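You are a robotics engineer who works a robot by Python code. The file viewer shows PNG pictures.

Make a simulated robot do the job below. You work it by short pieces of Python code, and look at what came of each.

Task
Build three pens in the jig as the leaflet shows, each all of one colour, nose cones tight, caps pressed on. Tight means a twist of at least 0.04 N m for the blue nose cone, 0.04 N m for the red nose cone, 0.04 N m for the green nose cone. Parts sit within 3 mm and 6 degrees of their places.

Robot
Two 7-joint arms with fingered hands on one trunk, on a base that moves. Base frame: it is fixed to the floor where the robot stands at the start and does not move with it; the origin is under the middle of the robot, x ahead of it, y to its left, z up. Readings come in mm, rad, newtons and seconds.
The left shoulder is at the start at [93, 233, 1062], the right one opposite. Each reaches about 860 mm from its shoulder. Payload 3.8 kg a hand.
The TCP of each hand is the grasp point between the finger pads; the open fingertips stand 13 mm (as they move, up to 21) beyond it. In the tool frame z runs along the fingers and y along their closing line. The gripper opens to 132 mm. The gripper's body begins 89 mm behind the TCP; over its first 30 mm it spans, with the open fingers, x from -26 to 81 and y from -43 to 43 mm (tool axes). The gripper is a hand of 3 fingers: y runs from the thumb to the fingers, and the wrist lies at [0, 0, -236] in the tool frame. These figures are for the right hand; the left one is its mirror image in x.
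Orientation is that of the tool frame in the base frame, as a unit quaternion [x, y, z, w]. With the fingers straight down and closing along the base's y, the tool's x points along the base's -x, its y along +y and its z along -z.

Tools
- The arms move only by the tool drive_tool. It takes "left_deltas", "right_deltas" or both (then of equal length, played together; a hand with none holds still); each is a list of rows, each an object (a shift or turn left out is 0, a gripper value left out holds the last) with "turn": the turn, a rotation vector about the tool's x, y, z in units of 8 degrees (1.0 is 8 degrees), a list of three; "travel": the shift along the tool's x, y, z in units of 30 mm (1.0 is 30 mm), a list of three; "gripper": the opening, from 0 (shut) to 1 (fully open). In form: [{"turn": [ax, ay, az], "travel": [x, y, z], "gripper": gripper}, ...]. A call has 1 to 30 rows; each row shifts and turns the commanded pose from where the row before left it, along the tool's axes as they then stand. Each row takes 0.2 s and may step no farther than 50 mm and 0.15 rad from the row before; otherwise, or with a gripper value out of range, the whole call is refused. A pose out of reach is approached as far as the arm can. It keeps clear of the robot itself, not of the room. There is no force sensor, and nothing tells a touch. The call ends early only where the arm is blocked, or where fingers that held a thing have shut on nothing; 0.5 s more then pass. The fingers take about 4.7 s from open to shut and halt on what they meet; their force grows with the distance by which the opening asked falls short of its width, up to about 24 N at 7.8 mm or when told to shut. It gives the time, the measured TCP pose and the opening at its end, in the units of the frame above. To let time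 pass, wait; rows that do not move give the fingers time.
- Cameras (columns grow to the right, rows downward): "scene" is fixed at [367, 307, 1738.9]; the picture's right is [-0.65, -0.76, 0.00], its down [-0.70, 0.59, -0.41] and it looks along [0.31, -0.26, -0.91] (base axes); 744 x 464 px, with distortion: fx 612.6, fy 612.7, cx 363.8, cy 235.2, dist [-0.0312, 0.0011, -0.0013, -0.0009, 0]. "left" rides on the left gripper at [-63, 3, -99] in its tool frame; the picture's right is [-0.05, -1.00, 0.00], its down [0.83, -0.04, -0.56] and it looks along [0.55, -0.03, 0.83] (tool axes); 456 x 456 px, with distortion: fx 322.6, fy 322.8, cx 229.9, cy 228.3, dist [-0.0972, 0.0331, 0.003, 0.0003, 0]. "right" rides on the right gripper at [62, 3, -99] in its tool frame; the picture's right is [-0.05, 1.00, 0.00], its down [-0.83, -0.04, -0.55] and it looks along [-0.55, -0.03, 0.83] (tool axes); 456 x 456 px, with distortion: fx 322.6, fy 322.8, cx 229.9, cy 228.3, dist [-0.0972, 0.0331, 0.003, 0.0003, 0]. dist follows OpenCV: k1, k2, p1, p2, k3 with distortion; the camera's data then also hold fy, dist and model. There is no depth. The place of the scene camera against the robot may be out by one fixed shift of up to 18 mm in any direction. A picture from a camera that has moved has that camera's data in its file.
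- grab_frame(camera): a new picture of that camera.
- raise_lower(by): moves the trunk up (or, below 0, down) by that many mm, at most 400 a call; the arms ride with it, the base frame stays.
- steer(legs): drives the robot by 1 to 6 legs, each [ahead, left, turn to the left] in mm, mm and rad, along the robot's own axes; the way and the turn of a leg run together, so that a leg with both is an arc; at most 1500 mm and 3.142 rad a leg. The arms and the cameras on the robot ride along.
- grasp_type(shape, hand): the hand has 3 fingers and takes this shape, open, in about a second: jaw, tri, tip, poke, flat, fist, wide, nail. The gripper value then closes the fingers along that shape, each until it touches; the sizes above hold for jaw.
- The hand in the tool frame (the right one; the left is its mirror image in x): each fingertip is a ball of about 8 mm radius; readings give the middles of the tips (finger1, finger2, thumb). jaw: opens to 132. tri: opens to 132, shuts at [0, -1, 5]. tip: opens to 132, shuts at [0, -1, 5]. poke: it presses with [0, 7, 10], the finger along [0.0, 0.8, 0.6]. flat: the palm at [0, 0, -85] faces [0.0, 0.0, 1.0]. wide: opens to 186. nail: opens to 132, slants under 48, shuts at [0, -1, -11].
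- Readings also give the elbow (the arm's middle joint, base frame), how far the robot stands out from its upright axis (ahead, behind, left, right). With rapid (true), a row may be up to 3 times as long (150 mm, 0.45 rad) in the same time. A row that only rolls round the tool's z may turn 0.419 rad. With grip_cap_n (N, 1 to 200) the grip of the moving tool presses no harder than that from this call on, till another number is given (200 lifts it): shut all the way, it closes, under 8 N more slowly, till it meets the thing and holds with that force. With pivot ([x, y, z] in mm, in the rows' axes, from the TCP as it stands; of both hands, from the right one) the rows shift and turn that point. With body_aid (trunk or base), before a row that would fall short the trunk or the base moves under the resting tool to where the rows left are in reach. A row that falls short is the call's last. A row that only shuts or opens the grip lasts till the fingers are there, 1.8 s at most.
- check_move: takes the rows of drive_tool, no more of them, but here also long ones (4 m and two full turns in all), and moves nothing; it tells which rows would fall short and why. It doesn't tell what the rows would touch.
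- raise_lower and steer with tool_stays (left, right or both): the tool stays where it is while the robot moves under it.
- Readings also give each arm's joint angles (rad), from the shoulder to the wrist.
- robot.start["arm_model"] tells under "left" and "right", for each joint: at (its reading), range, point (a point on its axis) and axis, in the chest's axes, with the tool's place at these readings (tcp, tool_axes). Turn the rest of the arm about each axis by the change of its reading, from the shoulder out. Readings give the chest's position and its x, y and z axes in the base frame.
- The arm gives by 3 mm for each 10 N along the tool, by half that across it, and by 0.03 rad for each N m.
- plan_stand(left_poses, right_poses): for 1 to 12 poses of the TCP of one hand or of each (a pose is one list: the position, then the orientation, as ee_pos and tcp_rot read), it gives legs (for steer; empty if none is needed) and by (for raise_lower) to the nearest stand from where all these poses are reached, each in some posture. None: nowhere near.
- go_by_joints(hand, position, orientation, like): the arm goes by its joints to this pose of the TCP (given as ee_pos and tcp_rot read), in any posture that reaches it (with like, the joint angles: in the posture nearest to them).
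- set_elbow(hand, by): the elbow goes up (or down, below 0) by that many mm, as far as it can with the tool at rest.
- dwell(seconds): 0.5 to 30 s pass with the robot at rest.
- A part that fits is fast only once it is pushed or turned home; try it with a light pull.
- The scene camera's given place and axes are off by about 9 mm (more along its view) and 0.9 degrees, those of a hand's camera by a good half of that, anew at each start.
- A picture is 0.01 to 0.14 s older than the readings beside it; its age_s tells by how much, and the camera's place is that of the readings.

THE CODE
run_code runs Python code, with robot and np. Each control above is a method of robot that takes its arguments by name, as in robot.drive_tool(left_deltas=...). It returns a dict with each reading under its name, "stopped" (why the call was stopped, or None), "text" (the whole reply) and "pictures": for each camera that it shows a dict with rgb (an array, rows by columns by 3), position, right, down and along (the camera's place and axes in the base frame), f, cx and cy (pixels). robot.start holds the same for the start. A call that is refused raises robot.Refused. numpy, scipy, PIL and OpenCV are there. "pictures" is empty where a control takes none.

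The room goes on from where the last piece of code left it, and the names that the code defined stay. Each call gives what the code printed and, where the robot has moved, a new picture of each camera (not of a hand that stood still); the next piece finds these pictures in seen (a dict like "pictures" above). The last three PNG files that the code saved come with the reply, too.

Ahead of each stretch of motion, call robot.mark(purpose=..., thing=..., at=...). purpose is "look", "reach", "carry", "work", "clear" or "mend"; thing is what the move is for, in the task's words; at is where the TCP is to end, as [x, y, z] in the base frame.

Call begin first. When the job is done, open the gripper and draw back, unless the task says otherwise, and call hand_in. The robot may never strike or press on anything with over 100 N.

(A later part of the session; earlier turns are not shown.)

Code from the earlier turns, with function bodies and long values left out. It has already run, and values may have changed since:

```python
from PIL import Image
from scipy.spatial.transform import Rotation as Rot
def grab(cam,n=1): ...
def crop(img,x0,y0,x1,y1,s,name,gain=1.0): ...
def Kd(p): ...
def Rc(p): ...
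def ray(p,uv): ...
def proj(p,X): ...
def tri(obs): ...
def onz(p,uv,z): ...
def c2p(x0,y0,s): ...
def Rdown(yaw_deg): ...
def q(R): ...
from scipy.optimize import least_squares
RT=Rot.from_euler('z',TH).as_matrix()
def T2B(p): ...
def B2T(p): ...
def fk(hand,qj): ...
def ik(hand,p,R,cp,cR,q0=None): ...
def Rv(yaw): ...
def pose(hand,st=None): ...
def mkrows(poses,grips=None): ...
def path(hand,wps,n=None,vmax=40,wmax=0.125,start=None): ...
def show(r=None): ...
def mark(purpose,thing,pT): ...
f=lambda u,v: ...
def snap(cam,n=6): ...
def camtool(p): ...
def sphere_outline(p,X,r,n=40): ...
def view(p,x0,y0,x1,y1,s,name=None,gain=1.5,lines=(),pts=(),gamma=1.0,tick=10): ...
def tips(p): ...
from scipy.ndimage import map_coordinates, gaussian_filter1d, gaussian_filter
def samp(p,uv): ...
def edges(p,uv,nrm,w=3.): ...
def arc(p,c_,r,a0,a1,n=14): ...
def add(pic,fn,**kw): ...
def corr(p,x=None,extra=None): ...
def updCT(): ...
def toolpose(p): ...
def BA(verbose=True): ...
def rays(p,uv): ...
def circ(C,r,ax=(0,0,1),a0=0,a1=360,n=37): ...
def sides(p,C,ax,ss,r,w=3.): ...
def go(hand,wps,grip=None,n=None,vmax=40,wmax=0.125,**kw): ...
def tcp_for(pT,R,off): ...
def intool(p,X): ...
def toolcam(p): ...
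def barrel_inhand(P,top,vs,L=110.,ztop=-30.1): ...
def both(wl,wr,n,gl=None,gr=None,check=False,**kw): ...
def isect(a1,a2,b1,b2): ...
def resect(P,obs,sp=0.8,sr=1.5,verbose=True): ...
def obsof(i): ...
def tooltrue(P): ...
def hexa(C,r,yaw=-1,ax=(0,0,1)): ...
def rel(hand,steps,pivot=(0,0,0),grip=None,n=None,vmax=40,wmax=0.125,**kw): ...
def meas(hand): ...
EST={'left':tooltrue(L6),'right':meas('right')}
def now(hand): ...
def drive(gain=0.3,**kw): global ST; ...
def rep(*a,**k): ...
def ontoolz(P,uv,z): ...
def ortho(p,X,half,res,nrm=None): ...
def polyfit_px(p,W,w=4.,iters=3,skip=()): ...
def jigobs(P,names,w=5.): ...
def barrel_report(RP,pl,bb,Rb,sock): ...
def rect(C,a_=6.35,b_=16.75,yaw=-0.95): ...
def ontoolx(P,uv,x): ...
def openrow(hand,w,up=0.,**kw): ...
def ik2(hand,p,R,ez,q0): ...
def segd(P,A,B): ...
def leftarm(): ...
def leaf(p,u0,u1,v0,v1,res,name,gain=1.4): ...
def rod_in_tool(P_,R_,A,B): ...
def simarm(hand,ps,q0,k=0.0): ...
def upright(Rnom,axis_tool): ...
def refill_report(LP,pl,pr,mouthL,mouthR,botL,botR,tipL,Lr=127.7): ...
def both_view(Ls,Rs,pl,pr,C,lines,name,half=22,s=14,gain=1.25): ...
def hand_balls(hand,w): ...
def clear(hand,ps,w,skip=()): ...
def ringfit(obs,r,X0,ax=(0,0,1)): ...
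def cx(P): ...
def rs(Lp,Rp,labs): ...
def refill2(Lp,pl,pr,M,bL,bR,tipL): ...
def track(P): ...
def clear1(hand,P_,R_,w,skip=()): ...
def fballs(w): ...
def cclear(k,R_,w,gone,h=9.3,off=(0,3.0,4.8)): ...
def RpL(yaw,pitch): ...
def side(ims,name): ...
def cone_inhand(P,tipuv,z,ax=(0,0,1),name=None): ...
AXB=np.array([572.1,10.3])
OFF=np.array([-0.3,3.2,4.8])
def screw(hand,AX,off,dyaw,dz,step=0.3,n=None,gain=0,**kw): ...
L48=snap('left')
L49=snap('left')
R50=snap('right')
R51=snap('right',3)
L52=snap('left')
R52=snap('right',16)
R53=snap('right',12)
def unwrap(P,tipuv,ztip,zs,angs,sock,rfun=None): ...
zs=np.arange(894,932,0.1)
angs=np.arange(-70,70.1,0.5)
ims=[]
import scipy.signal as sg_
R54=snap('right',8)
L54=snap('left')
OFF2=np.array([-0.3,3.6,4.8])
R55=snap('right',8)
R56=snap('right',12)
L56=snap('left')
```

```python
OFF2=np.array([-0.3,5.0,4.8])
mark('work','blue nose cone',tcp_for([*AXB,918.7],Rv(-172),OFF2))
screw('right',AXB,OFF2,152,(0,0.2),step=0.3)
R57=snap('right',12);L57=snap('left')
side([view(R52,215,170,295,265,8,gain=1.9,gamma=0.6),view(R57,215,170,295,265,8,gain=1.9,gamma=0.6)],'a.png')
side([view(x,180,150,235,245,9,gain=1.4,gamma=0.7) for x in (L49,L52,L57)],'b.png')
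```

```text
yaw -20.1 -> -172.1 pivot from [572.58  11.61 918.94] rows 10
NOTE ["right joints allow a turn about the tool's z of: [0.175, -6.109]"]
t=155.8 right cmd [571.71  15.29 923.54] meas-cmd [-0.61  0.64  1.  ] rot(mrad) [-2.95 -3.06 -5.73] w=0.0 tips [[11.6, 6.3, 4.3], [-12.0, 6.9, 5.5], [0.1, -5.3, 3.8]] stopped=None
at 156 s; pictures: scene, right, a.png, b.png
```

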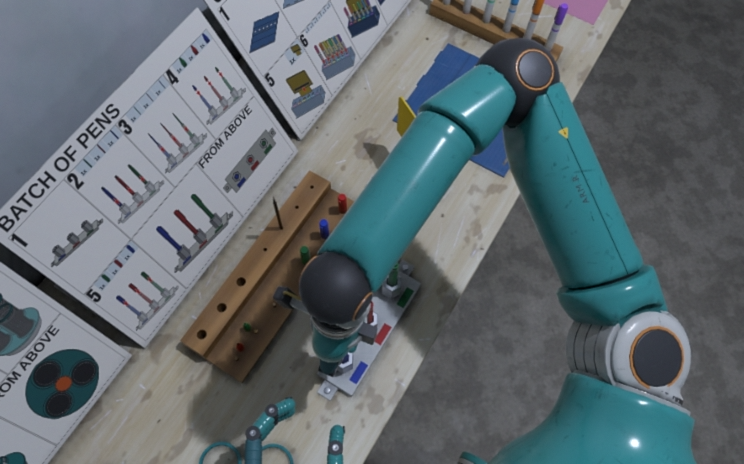

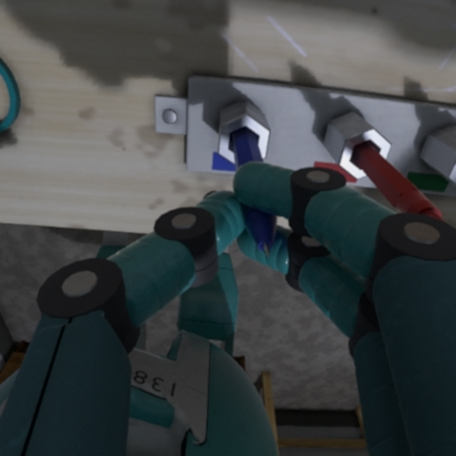

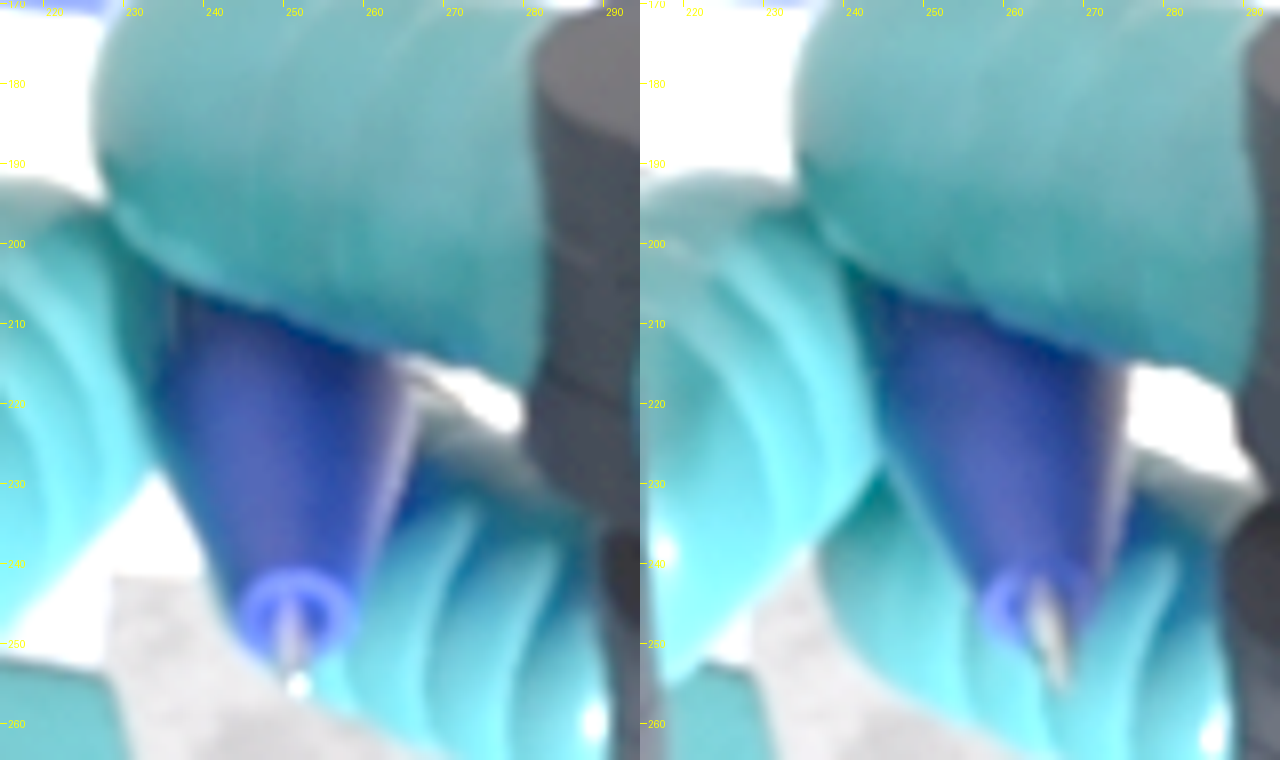

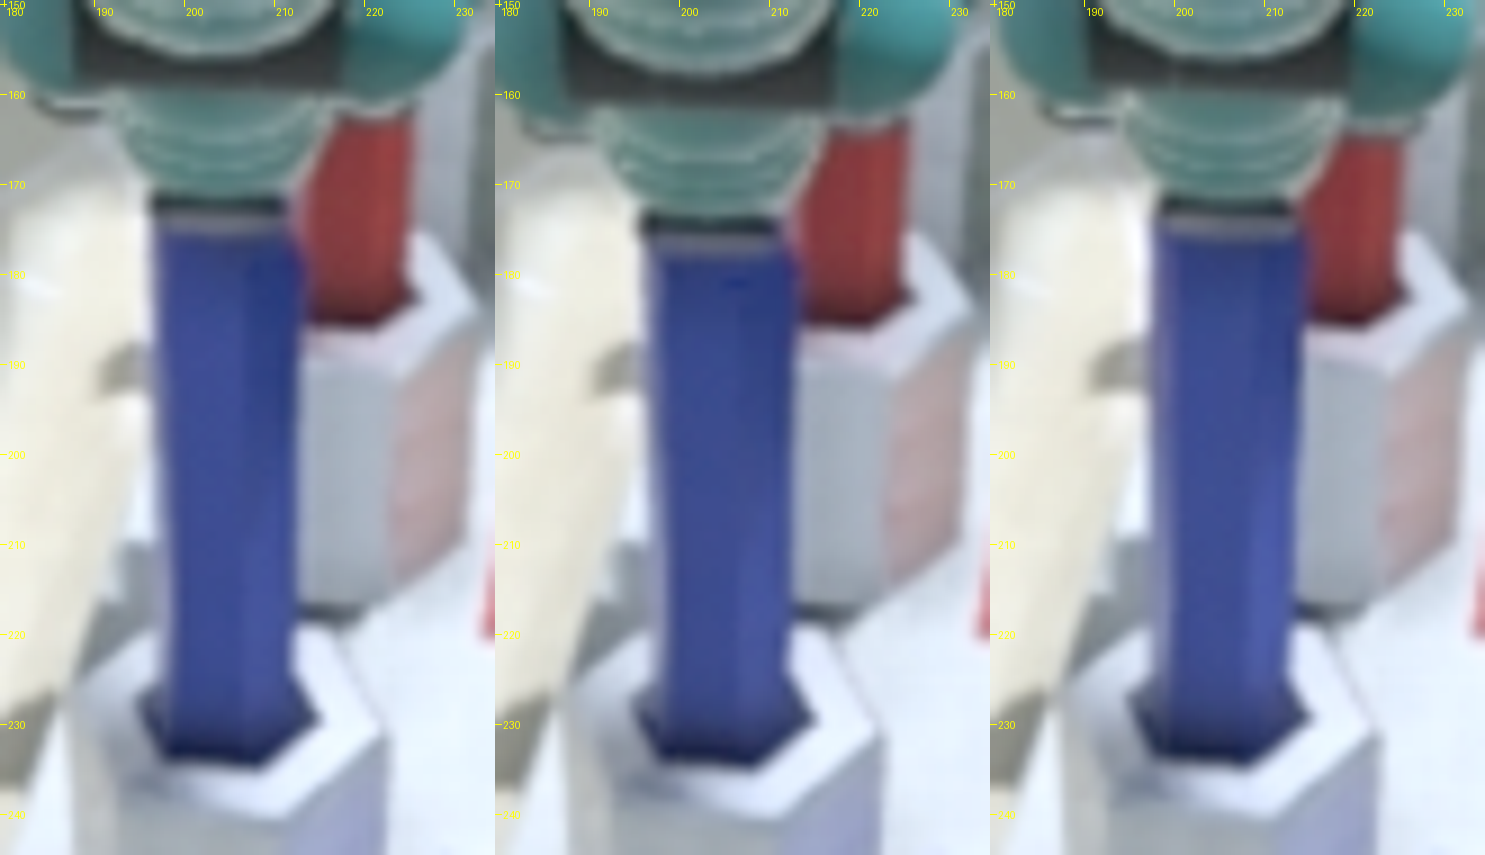

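```python
mark('clear','blue nose cone',B2T(EST['right'][0]))
drive(right_deltas=[{'gripper':17/132}],gain=0.3)
R58=snap('right',12);L58=snap('left')
side([view(R53,210,170,290,265,8,gain=1.9,gamma=0.7),view(R58,210,170,290,265,8,gain=1.9,gamma=0.7)],'a.png')
```

```text
NOTE ["right joints allow a turn about the tool's z of: [0.175, -6.109]"]
t=157.1 right cmd [571.71  15.29 923.54] meas-cmd [-0.49  0.11  0.59] rot(mrad) [-2.02 -3.86 -2.3 ] w=16.6 tips [[12.3, 16.6, 4.6], [-12.0, 17.9, 4.4], [0.0, -17.3, 5.3]] stopped=None
at 157 s; pictures: scene, right, a.png
```

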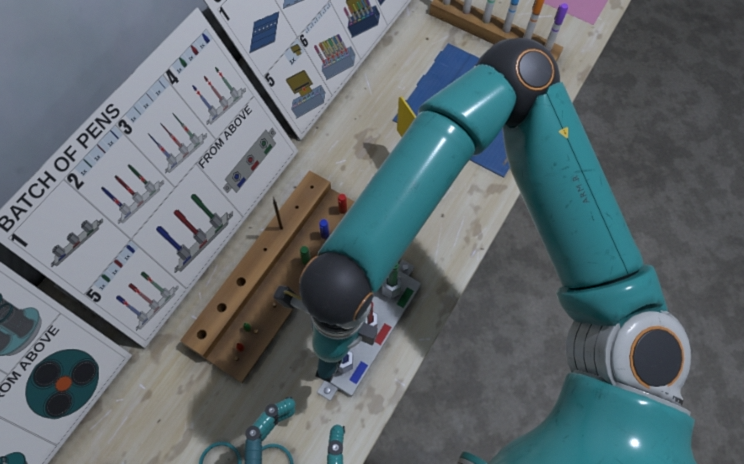

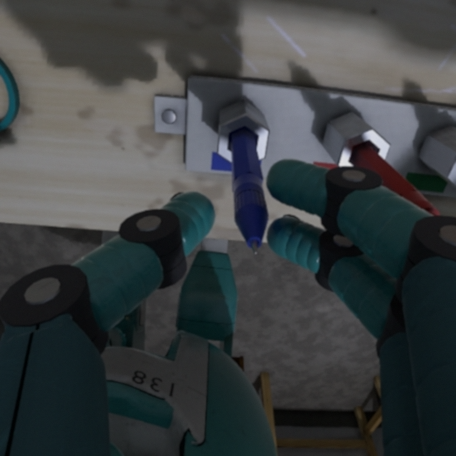

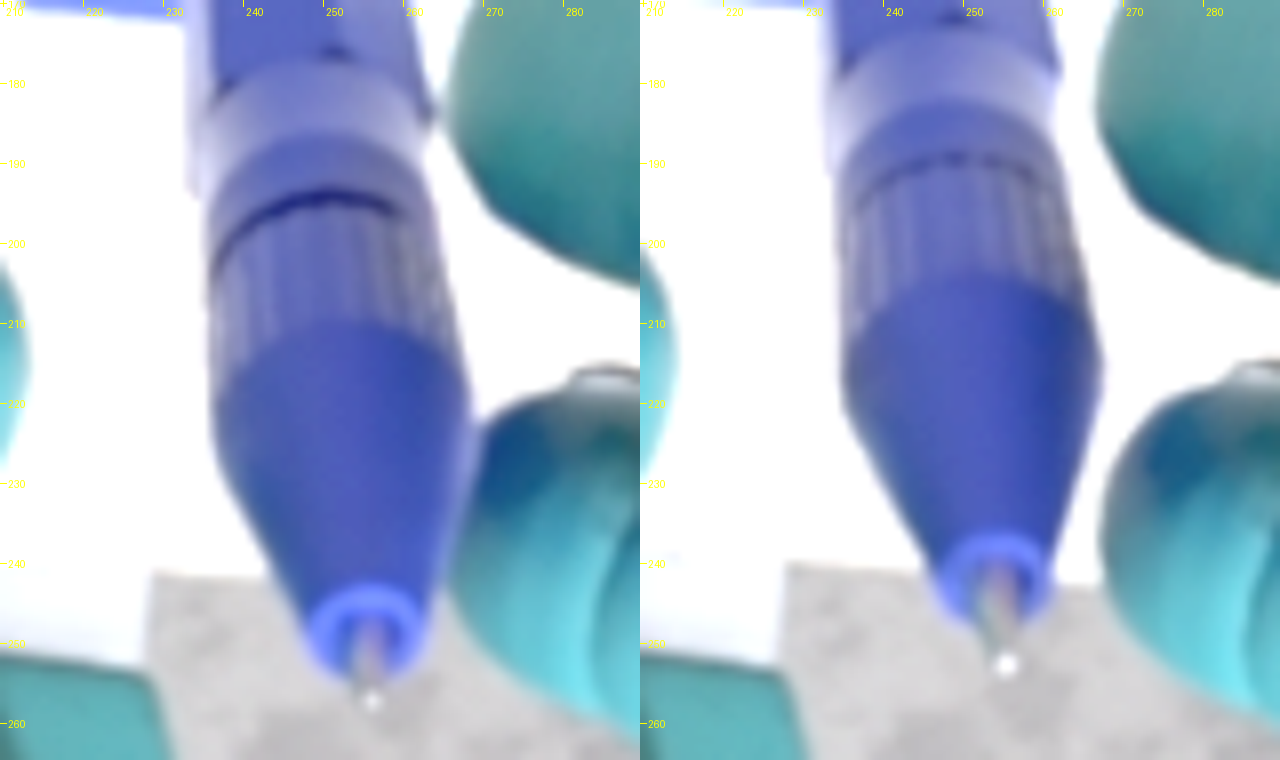

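```python
OFF2=np.array([-0.3,2.6,4.8])
mark('reach','blue nose cone',tcp_for([*AXB,919.3],Rv(160),OFF2))
screw('right',AXB,OFF2,-330,(0,0),step=0.4,gain=0.3)
R59=snap('right',8)
mark('work','blue nose cone',tcp_for([*AXB,919],Rv(20),OFF2))
drive(right_deltas=[{'gripper':0.0}],grip_cap_n=6,gain=0)
R60=snap('right',8)
screw('right',AXB,OFF2,135,(0.1,0.2),step=0.25)
R61=snap('right',12);L61=snap('left')
side([view(R59,210,170,290,265,7,gain=1.6,gamma=0.7),view(R60,210,170,290,265,7,gain=1.6,gamma=0.6),view(R61,210,170,290,265,7,gain=1.6,gamma=0.6)],'a.png')
side([view(x,180,150,235,245,9,gain=1.4,gamma=0.7) for x in (L54,L58,L61)],'b.png')
```

```text
yaw -172.2 -> 157.8 pivot from [571.63  12.71 918.92] rows 16
NOTE ["right joints allow a turn about the tool's z of: [6.109, -0.175]"]
t=160.7 right cmd [573.36  12.59 923.72] meas-cmd [-1.26  1.25 -0.49] rot(mrad) [3.83 0.83 3.63] w=15.7 tips [[12.3, 16.6, 4.6], [-11.5, 16.9, 5.4], [0.0, -17.3, 5.3]] stopped=None
NOTE ["right joints allow a turn about the tool's z of: [6.109, -0.175]"]
t=162.0 right cmd [572.98  12.97 923.57] meas-cmd [-0.33  1.18 -0.98] rot(mrad) [ 2.09 -0.89 -3.19] w=0.1 tips [[11.3, 7.3, 4.9], [-12.0, 9.2, 5.3], [0.0, -6.8, 4.0]] stopped=None
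yaw -202.1 -> -337.1 pivot from [571.72  10.68 918.77] rows 11
NOTE ["right joints allow a turn about the tool's z of: [3.491, -2.618]"]
t=164.7 right cmd [572.83   7.79 923.27] meas-cmd [ 0.08 -2.34  1.11] rot(mrad) [-2.4  -0.24 -8.54] w=0.1 tips [[12.1, 5.7, 4.1], [-12.0, 5.4, 4.4], [-0.1, -5.0, 2.3]] stopped=None
at 165 s; pictures: scene, right, a.png, b.png
```

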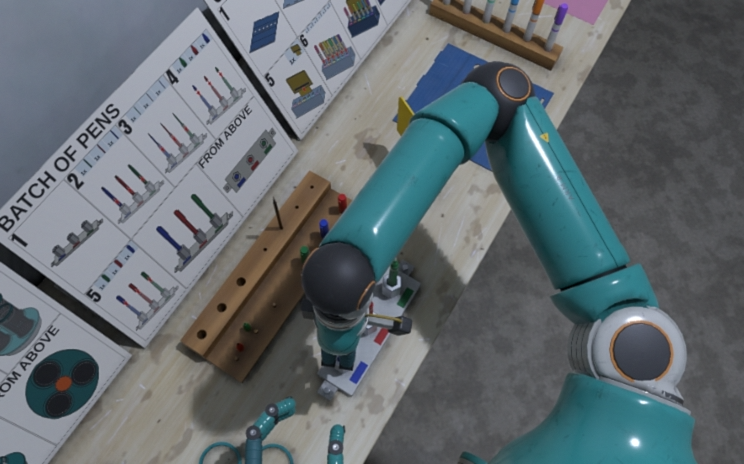

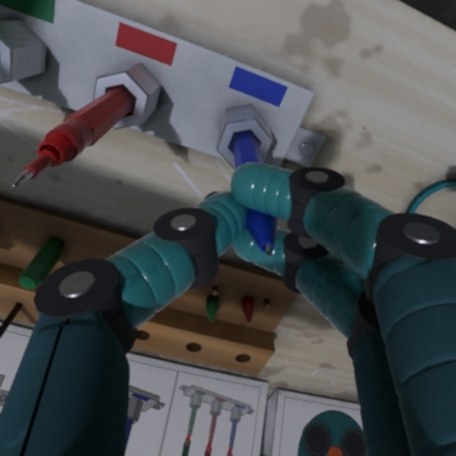

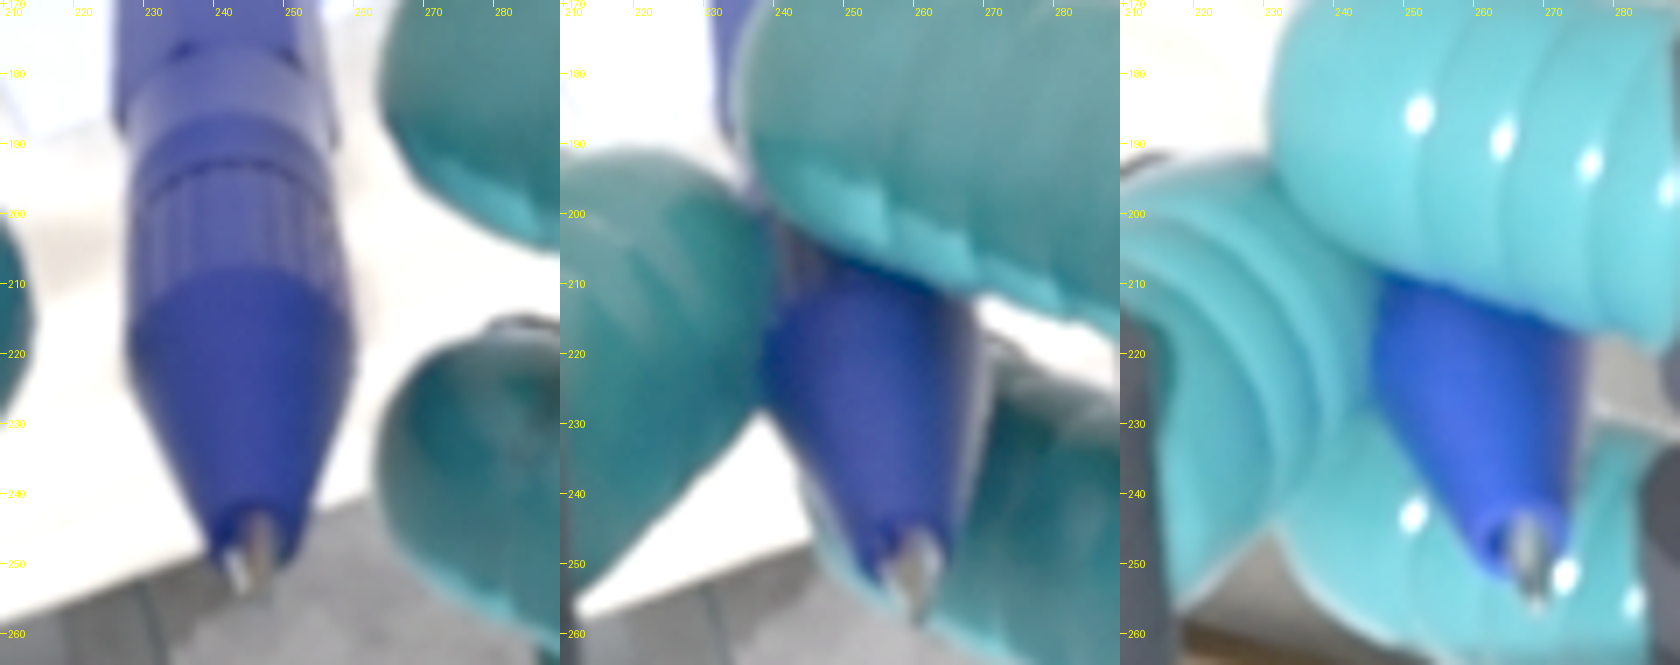

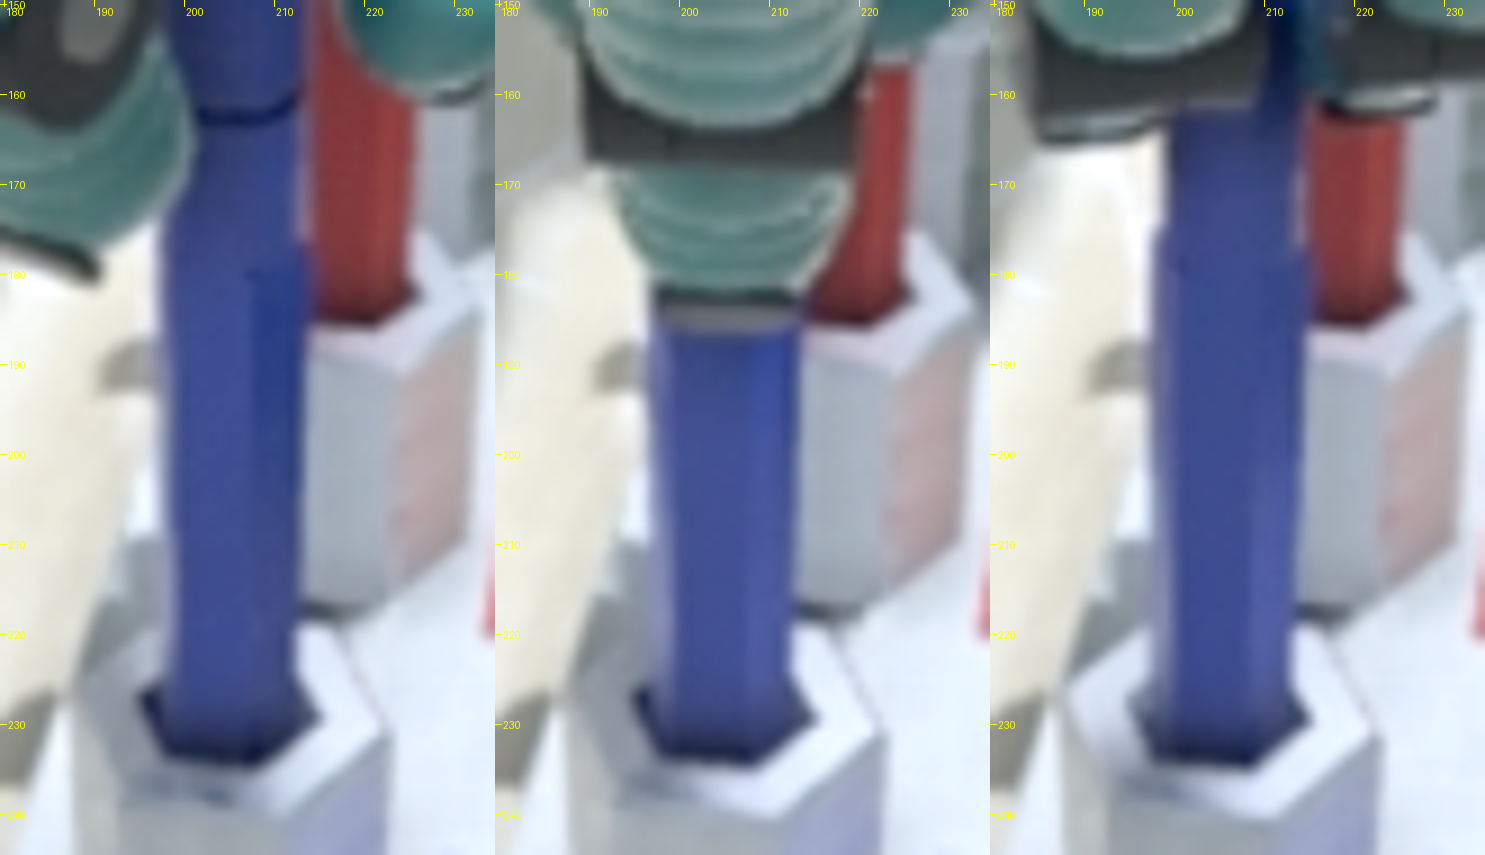

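```python
OFF2=np.array([-0.3,3.2,4.8])
mark('work','blue nose cone',tcp_for([*AXB,919],Rv(-75),OFF2))
screw('right',AXB,OFF2,97.5,(0.,0.1),step=0.22)
R62=snap('right',12);L62=snap('left')
side([view(R61,210,170,290,265,8,gain=1.6,gamma=0.6),view(R62,210,170,290,265,8,gain=1.6,gamma=0.6)],'a.png')
side([view(x,180,110,235,245,7,gain=1.4,gamma=0.7) for x in (L54,L61,L62)],'b.png')
```

```text
yaw 22.9 -> -74.6 pivot from [571.87  10.85 918.47] rows 9
NOTE ["right joints allow a turn about the tool's z of: [1.745, -4.363]"]
t=166.9 right cmd [568.93   9.74 923.17] meas-cmd [-2.59 -1.62 -0.28] rot(mrad) [ 0.07  1.89 -5.3 ] w=0.1 tips [[11.7, 0.4, 1.1], [-12.1, 5.8, 3.8], [0.7, -4.0, 3.5]] stopped=None
at 167 s; pictures: scene, right, a.png, b.png
```

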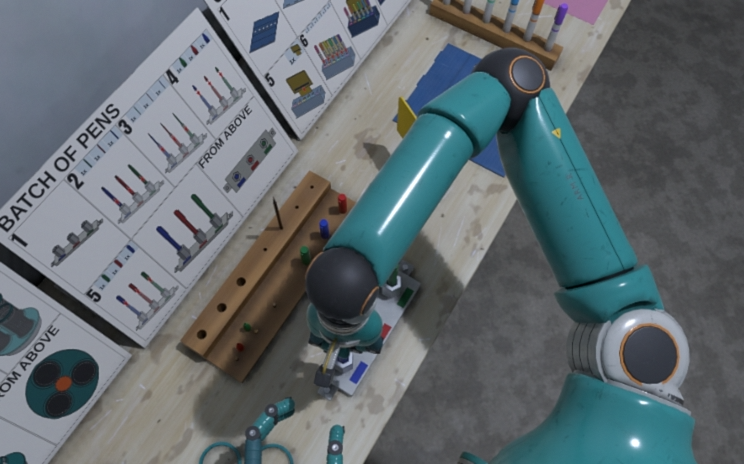

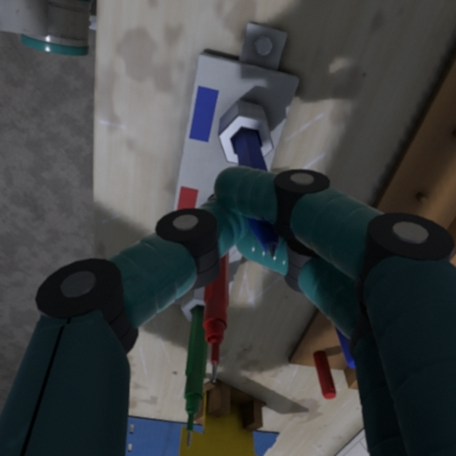

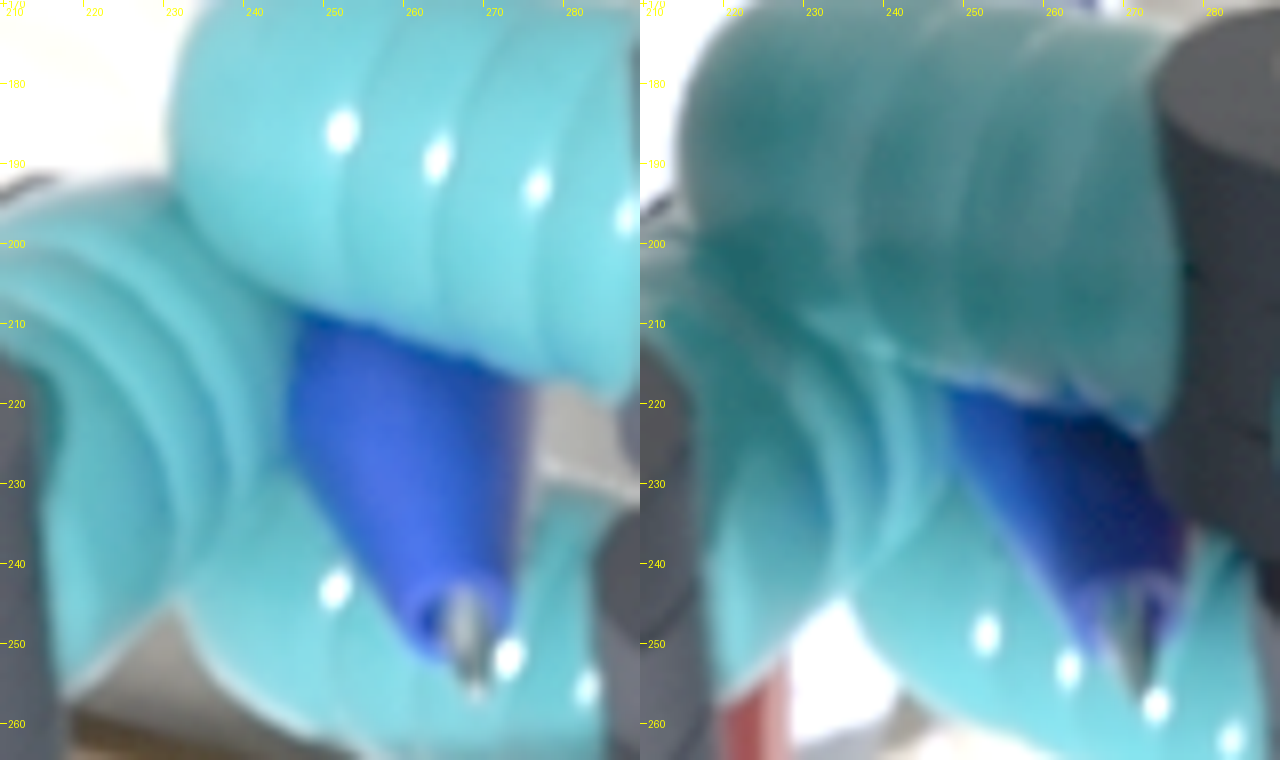

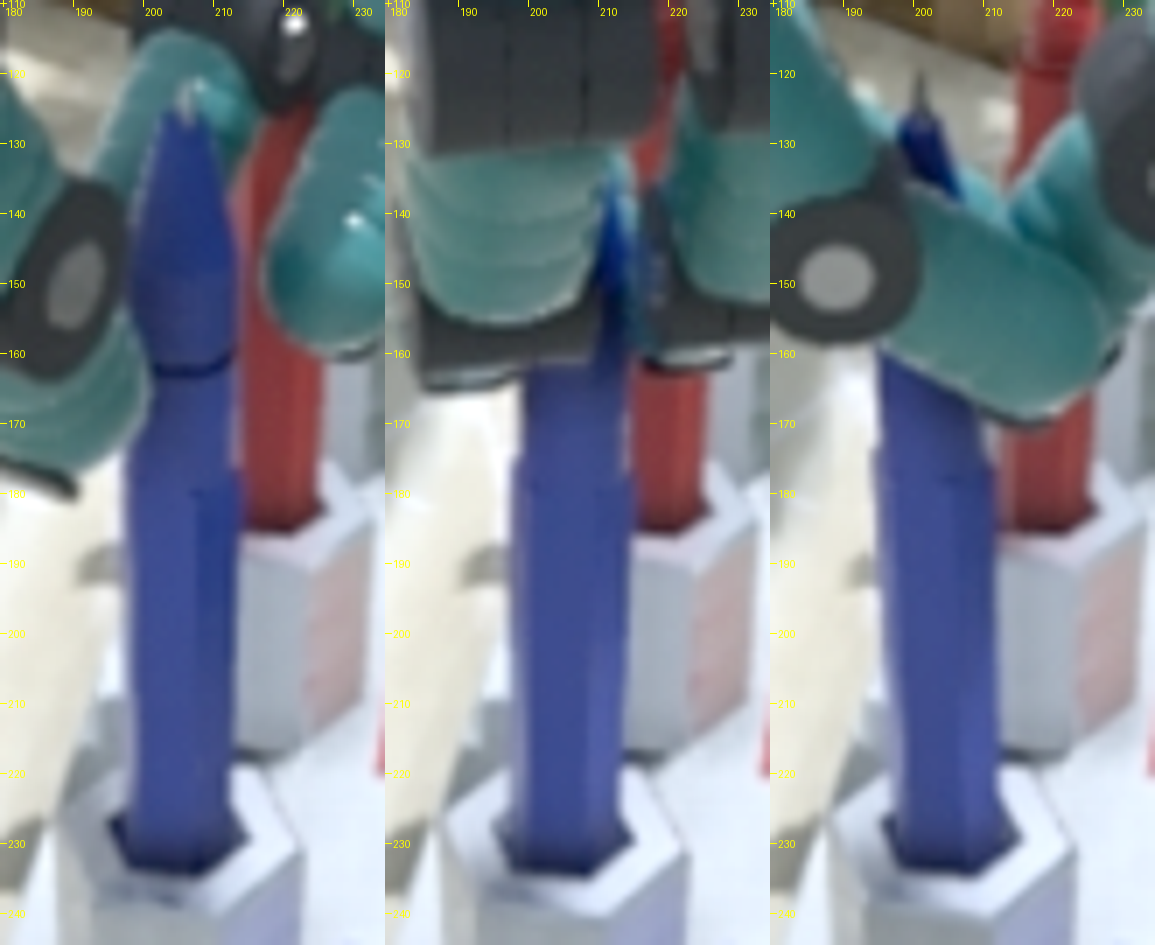

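```python
mark('clear','blue nose cone',B2T(EST['right'][0]))
drive(right_deltas=[{'gripper':17/132}],gain=0.3)
R63=snap('right',12);L63=snap('left')
import cv2
def relpose(A,B,name=None):
    """tool motion between two pictures of one hand camera, from the still background"""
    g=lambda P:cv2.cvtColor(P['rgb'],cv2.COLOR_RGB2GRAY).astype(np.float32)
    hp=lambda x:np.clip(128+4*(x/cv2.GaussianBlur(x,(0,0),6)-1)*100,0,255).astype(np.uint8)
    a,b=hp(g(A)+8),hp(g(B)+8); m=np.ones(a.shape,np.uint8)
    for P in (A,B):
        c=cv2.GaussianBlur(P['rgb'].astype(np.float32),(0,0),1.0); sat=(c.max(2)-c.min(2))/(c.max(2)+5)
        m&=~((sat>0.3)&~((c[...,0]>c[...,1])&(c[...,1]>1.2*c[...,2]))|(c.max(2)<38))
    m=cv2.erode(cv2.morphologyEx(m,cv2.MORPH_OPEN,np.ones((35,35),np.uint8)),np.ones((23,23),np.uint8)); m[:12]=0;m[-12:]=0;m[:,:12]=0;m[:,-12:]=0
    p0=cv2.goodFeaturesToTrack(a,600,0.005,7,mask=m,blockSize=7)
    p1,st,_=cv2.calcOpticalFlowPyrLK(a,b,p0,None,winSize=(19,19),maxLevel=2,criteria=(3,60,0.001)); ok=st.ravel()>0
    u0,u1=p0[ok,0],p1[ok,0]; p=corr(A); v=rays(p,u0); v/=np.linalg.norm(v,axis=1)[:,None]
    X=p['position']+v*((803-p['position'][2])/v[:,2])[:,None]; XT=X@RT; fl=XT[:,0]<455
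    X[fl]=p['position']+v[fl]*((0-p['position'][2])/v[fl,2])[:,None]
    Pt,Rt=toolpose(A)
    def fn(e):
        Q=Rot.from_rotvec(Rt@e[3:]/1000).as_matrix(); Y=(X-Pt-Rt@e[:3])@Q+Pt
        return (proj(p,Y)-u1).ravel()
    s=least_squares(fn,np.zeros(6),loss='cauchy',f_scale=1.); s=least_squares(fn,s.x,loss='cauchy',f_scale=0.12)
    r=np.linalg.norm(s.fun.reshape(-1,2),axis=1); sd=np.sqrt(np.diag(np.linalg.inv(s.jac.T@s.jac)))*np.median(r)*1.5
    print('n',len(r),'floor',fl.sum(),'med',np.median(r).round(2),'tool shift',s.x[:3],'rot mrad',s.x[3:],'sd',sd)
    if name: view(A,0,0,456,456,2,name,pts=u0[r<0.25],tick=50)
    return s.x
for a_,b_ in ((R52,R53),(R57,R58),(R59,R60),(R54,R55),(R50,R51)): relpose(a_,b_)
relpose(R62,R63,'b.png')
side([view(R59,210,170,290,265,8,gain=1.6,gamma=0.7),view(R63,210,170,290,265,8,gain=1.6,gamma=0.7),view(L63,180,110,235,205,8,gain=1.4,gamma=0.7)],'a.png')
```

```text
NOTE ["right joints allow a turn about the tool's z of: [1.745, -4.363]"]
t=168.2 right cmd [568.93   9.74 923.17] meas-cmd [-1.35 -1.35  0.35] rot(mrad) [ 1.21 -0.18 -3.85] w=18.8 tips [[11.7, 20.2, 6.7], [-11.7, 18.4, 5.9], [0.2, -17.0, 4.0]] stopped=None
n 204 floor 80 med 0.12 tool shift [-0.09  0.06  0.47] rot mrad [-0.06 -0.48  1.3 ] sd [0.02 0.04 0.06 0.24 0.09 0.13]
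n 200 floor 65 med 0.24 tool shift [-0.02  0.33  0.01] rot mrad [-1.23  0.92 -3.61] sd [0.05 0.09 0.12 0.54 0.21 0.3 ]
n 164 floor 19 med 0.37 tool shift [-0.06 -0.41  0.76] rot mrad [-1.18 -0.95  3.53] sd [0.09 0.18 0.22 1.08 0.54 0.51]
n 135 floor 20 med 0.52 tool shift [-0.47  0.42  0.18] rot mrad [-1.05 -0.39  3.21] sd [0.14 0.33 0.38 1.93 0.71 1.01]
n 165 floor 24 med 0.32 tool shift [ 0.07  0.24 -0.08] rot mrad [-0.78  0.4  -1.23] sd [0.08 0.16 0.22 0.95 0.46 0.48]
n 270 floor 101 med 0.22 tool shift [-0.2   2.14 -0.03] rot mrad [-4.03  0.63  0.99] sd [0.06 0.05 0.11 0.15 0.22 0.25]
at 168 s; pictures: scene, right, b.png, a.png
```

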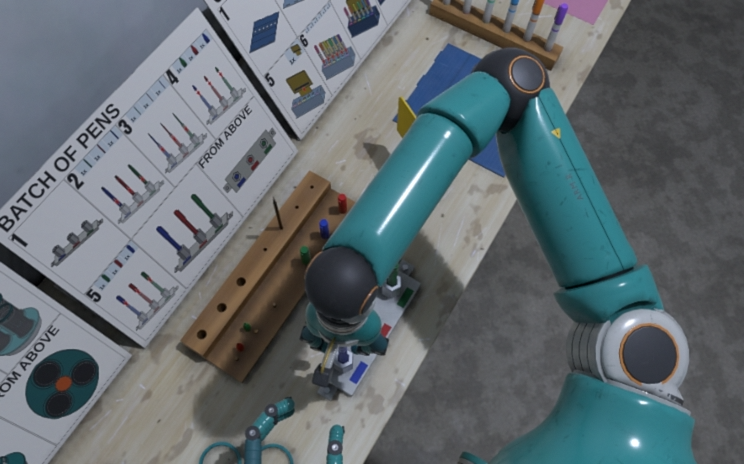

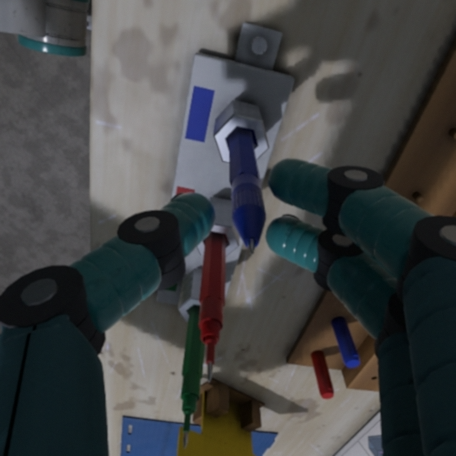

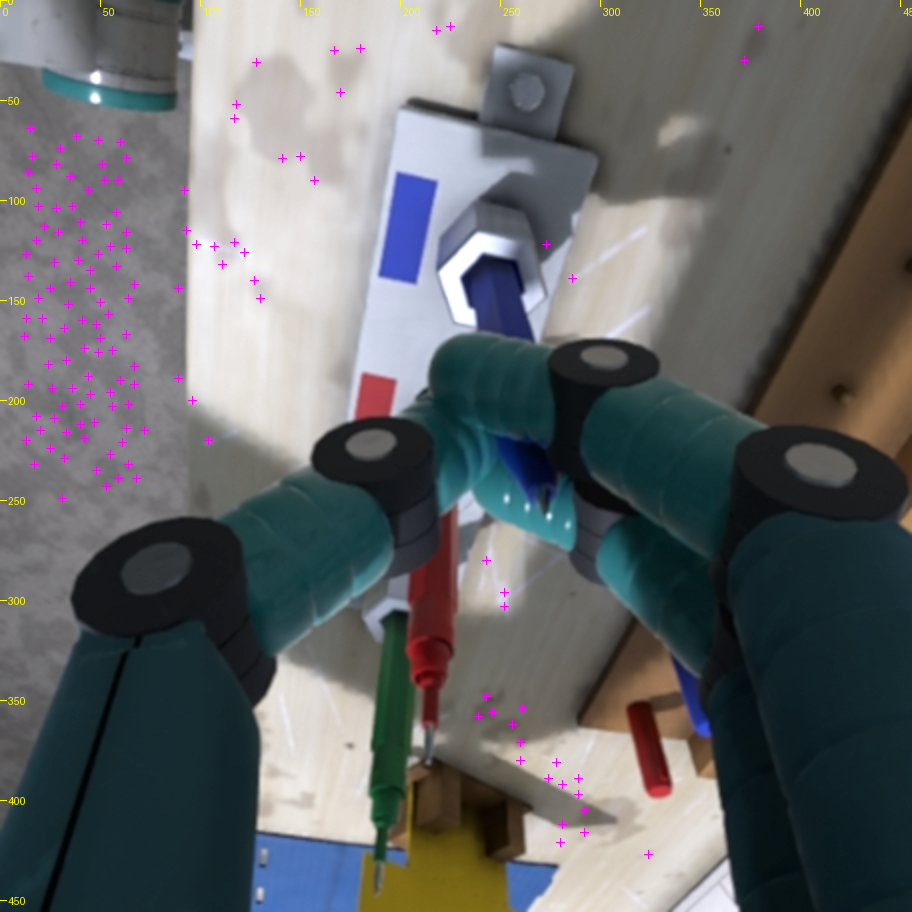

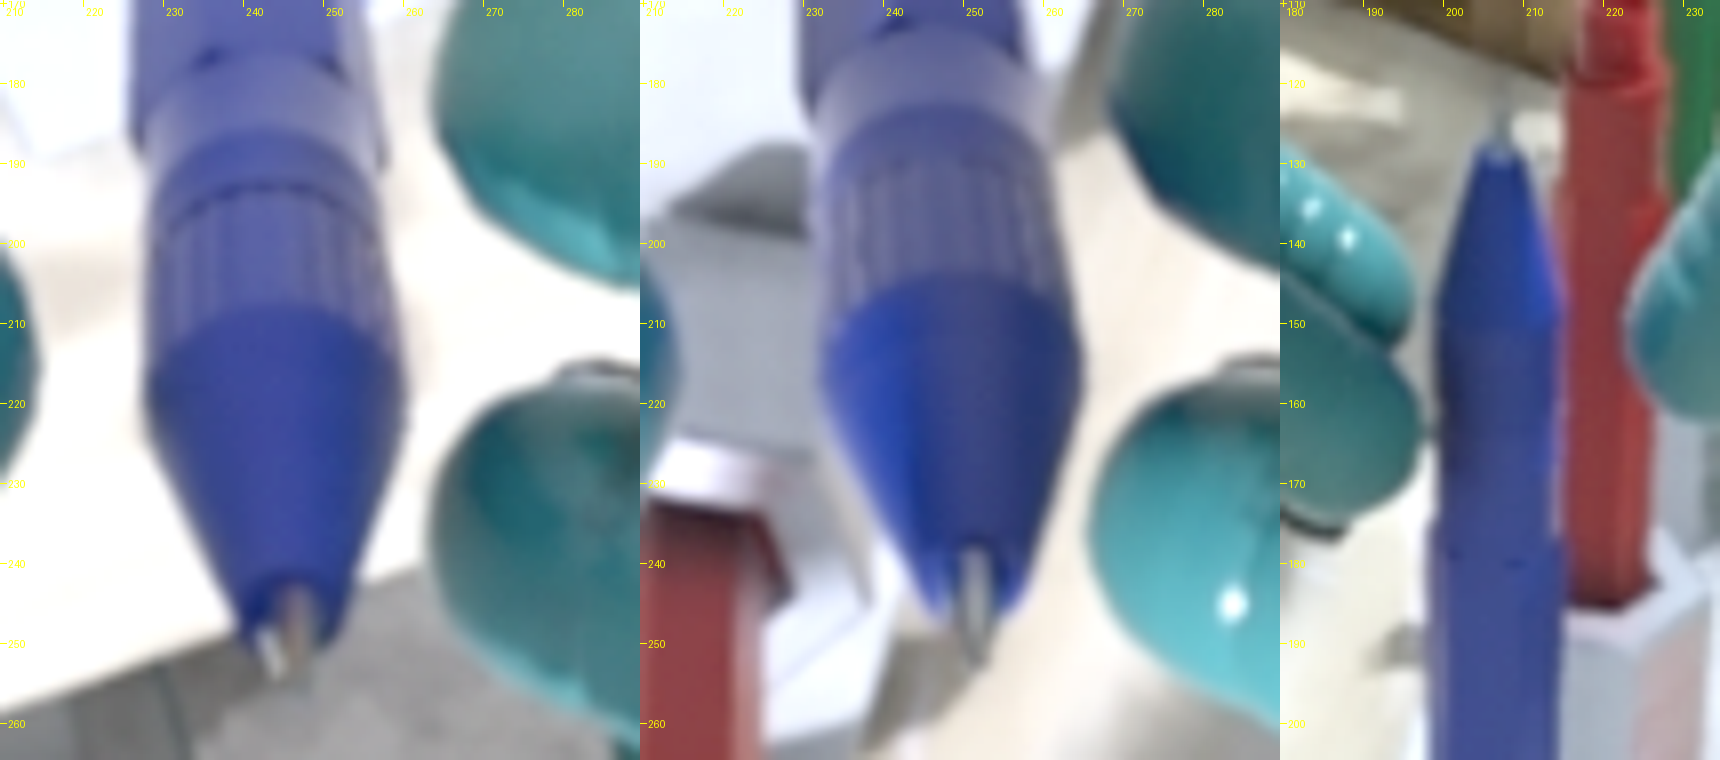

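```python
tp=onz(toolcam(R63),(251.3,242.3),-14.4); print('tip in tool',tp)
PIN=np.array([5.7,0.0,4.8])
P0,R0_=now('right'); d=R0_@np.r_[tp[:2]-PIN[:2],0]; print(B2T(d))
mark('work','blue nose cone',B2T(P0+d))
rel('right',[(B2T(d),None)],n=2)
R64=snap('right',8)
side([view(R63,200,150,290,265,7,gain=1.6,gamma=0.7),view(R64,200,150,290,265,7,gain=1.6,gamma=0.7,pts=[proj(toolcam(R64),np.array([5.7,0,-14.4]))])],'a.png')
```

```text
tip in tool [  0.45   3.23 -14.4 ]
[ 4.5  -4.21 -0.  ]
NOTE ["right joints allow a turn about the tool's z of: [1.745, -4.363]"]
t=168.9 right cmd [573.03   5.12 923.27] meas-cmd [ 0.47 -0.87  1.38] rot(mrad) [-1.1  -2.44 -1.64] w=17.0 tips [[11.4, 17.2, 4.8], [-11.8, 16.9, 5.8], [0.2, -17.0, 4.0]] stopped=None
at 169 s; pictures: scene, right, a.png
```

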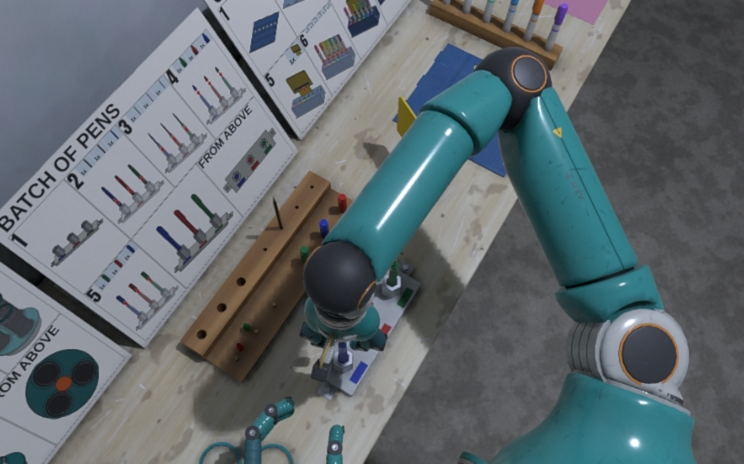

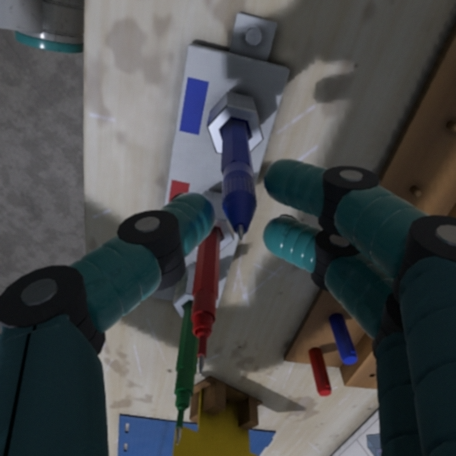

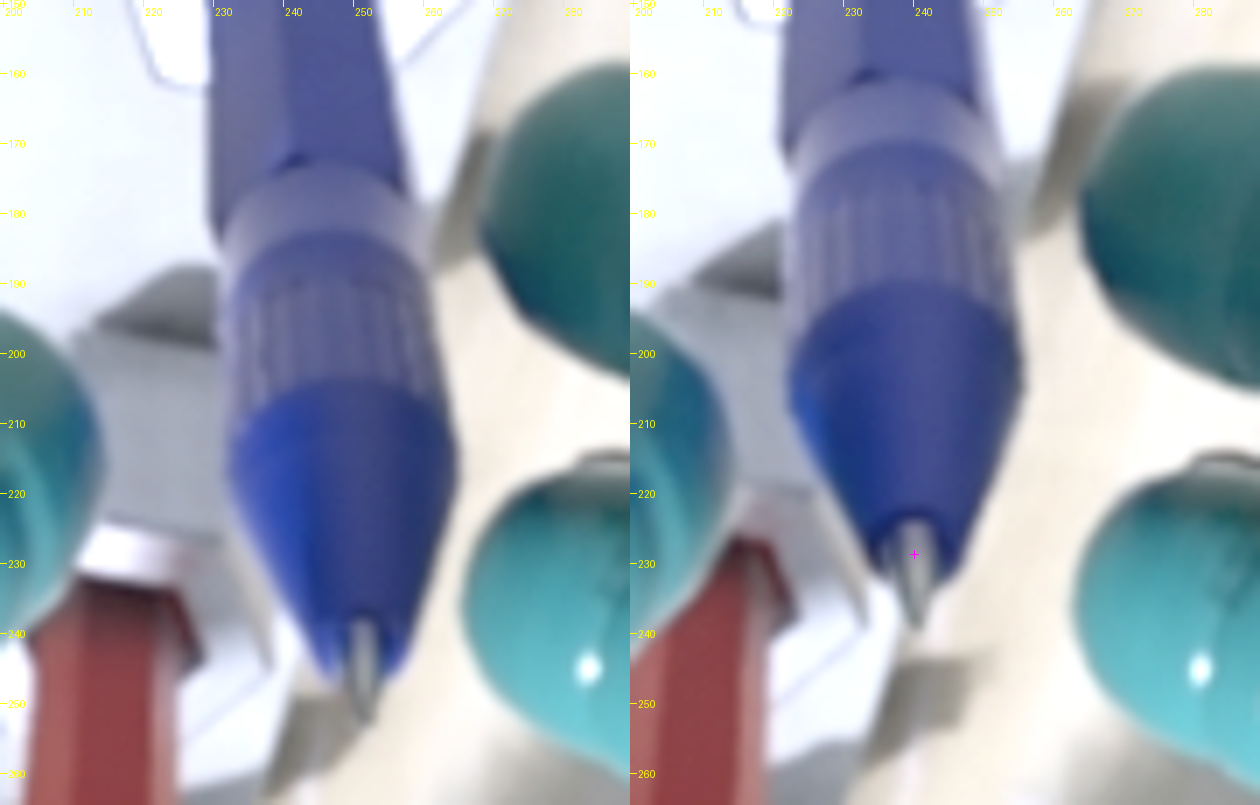

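```python
drive(right_deltas=[{'gripper':0.0}],grip_cap_n=12,gain=0)
R65=snap('right',12); L65=snap('left',4)
P0,R0_=now('right'); AXn=B2T(P0+R0_@PIN)[:2]; print(AXn)
screw('right',AXn,PIN,22,(0.,0.),n=3)
R66=snap('right',12); L66=snap('left',4)
side([view(x,200,150,280,255,7,gain=1.7,gamma=0.65) for x in (R64,R65,R66)],'a.png')
side([view(x,175,110,240,245,7,gain=1.4,gamma=0.7) for x in (L63,L65,L66)],'b.png')
```

```text
NOTE ["right joints allow a turn about the tool's z of: [1.745, -4.363]"]
t=170.4 right cmd [573.17   4.86 923.68] meas-cmd [ 0.35 -0.8   0.92] rot(mrad) [-0.66 -1.99 -1.08] w=0.8 tips [[11.9, 11.3, 6.5], [-11.5, 1.5, 3.3], [-0.5, -9.0, 4.5]] stopped=None
[571.67  10.36]
yaw -74.7 -> -96.7 pivot from [571.67  10.36 918.88] rows 3
NOTE ["right joints allow a turn about the tool's z of: [1.396, -4.712]"]
t=171.5 right cmd [571.01   4.7  923.68] meas-cmd [-0.08  0.55 -0.19] rot(mrad) [ 1.74 -2.74  1.82] w=0.2 tips [[11.9, 11.3, 6.5], [-12.6, 4.3, 3.2], [-0.5, -9.0, 4.5]] stopped=None
at 171 s; pictures: scene, right, a.png, b.png
```

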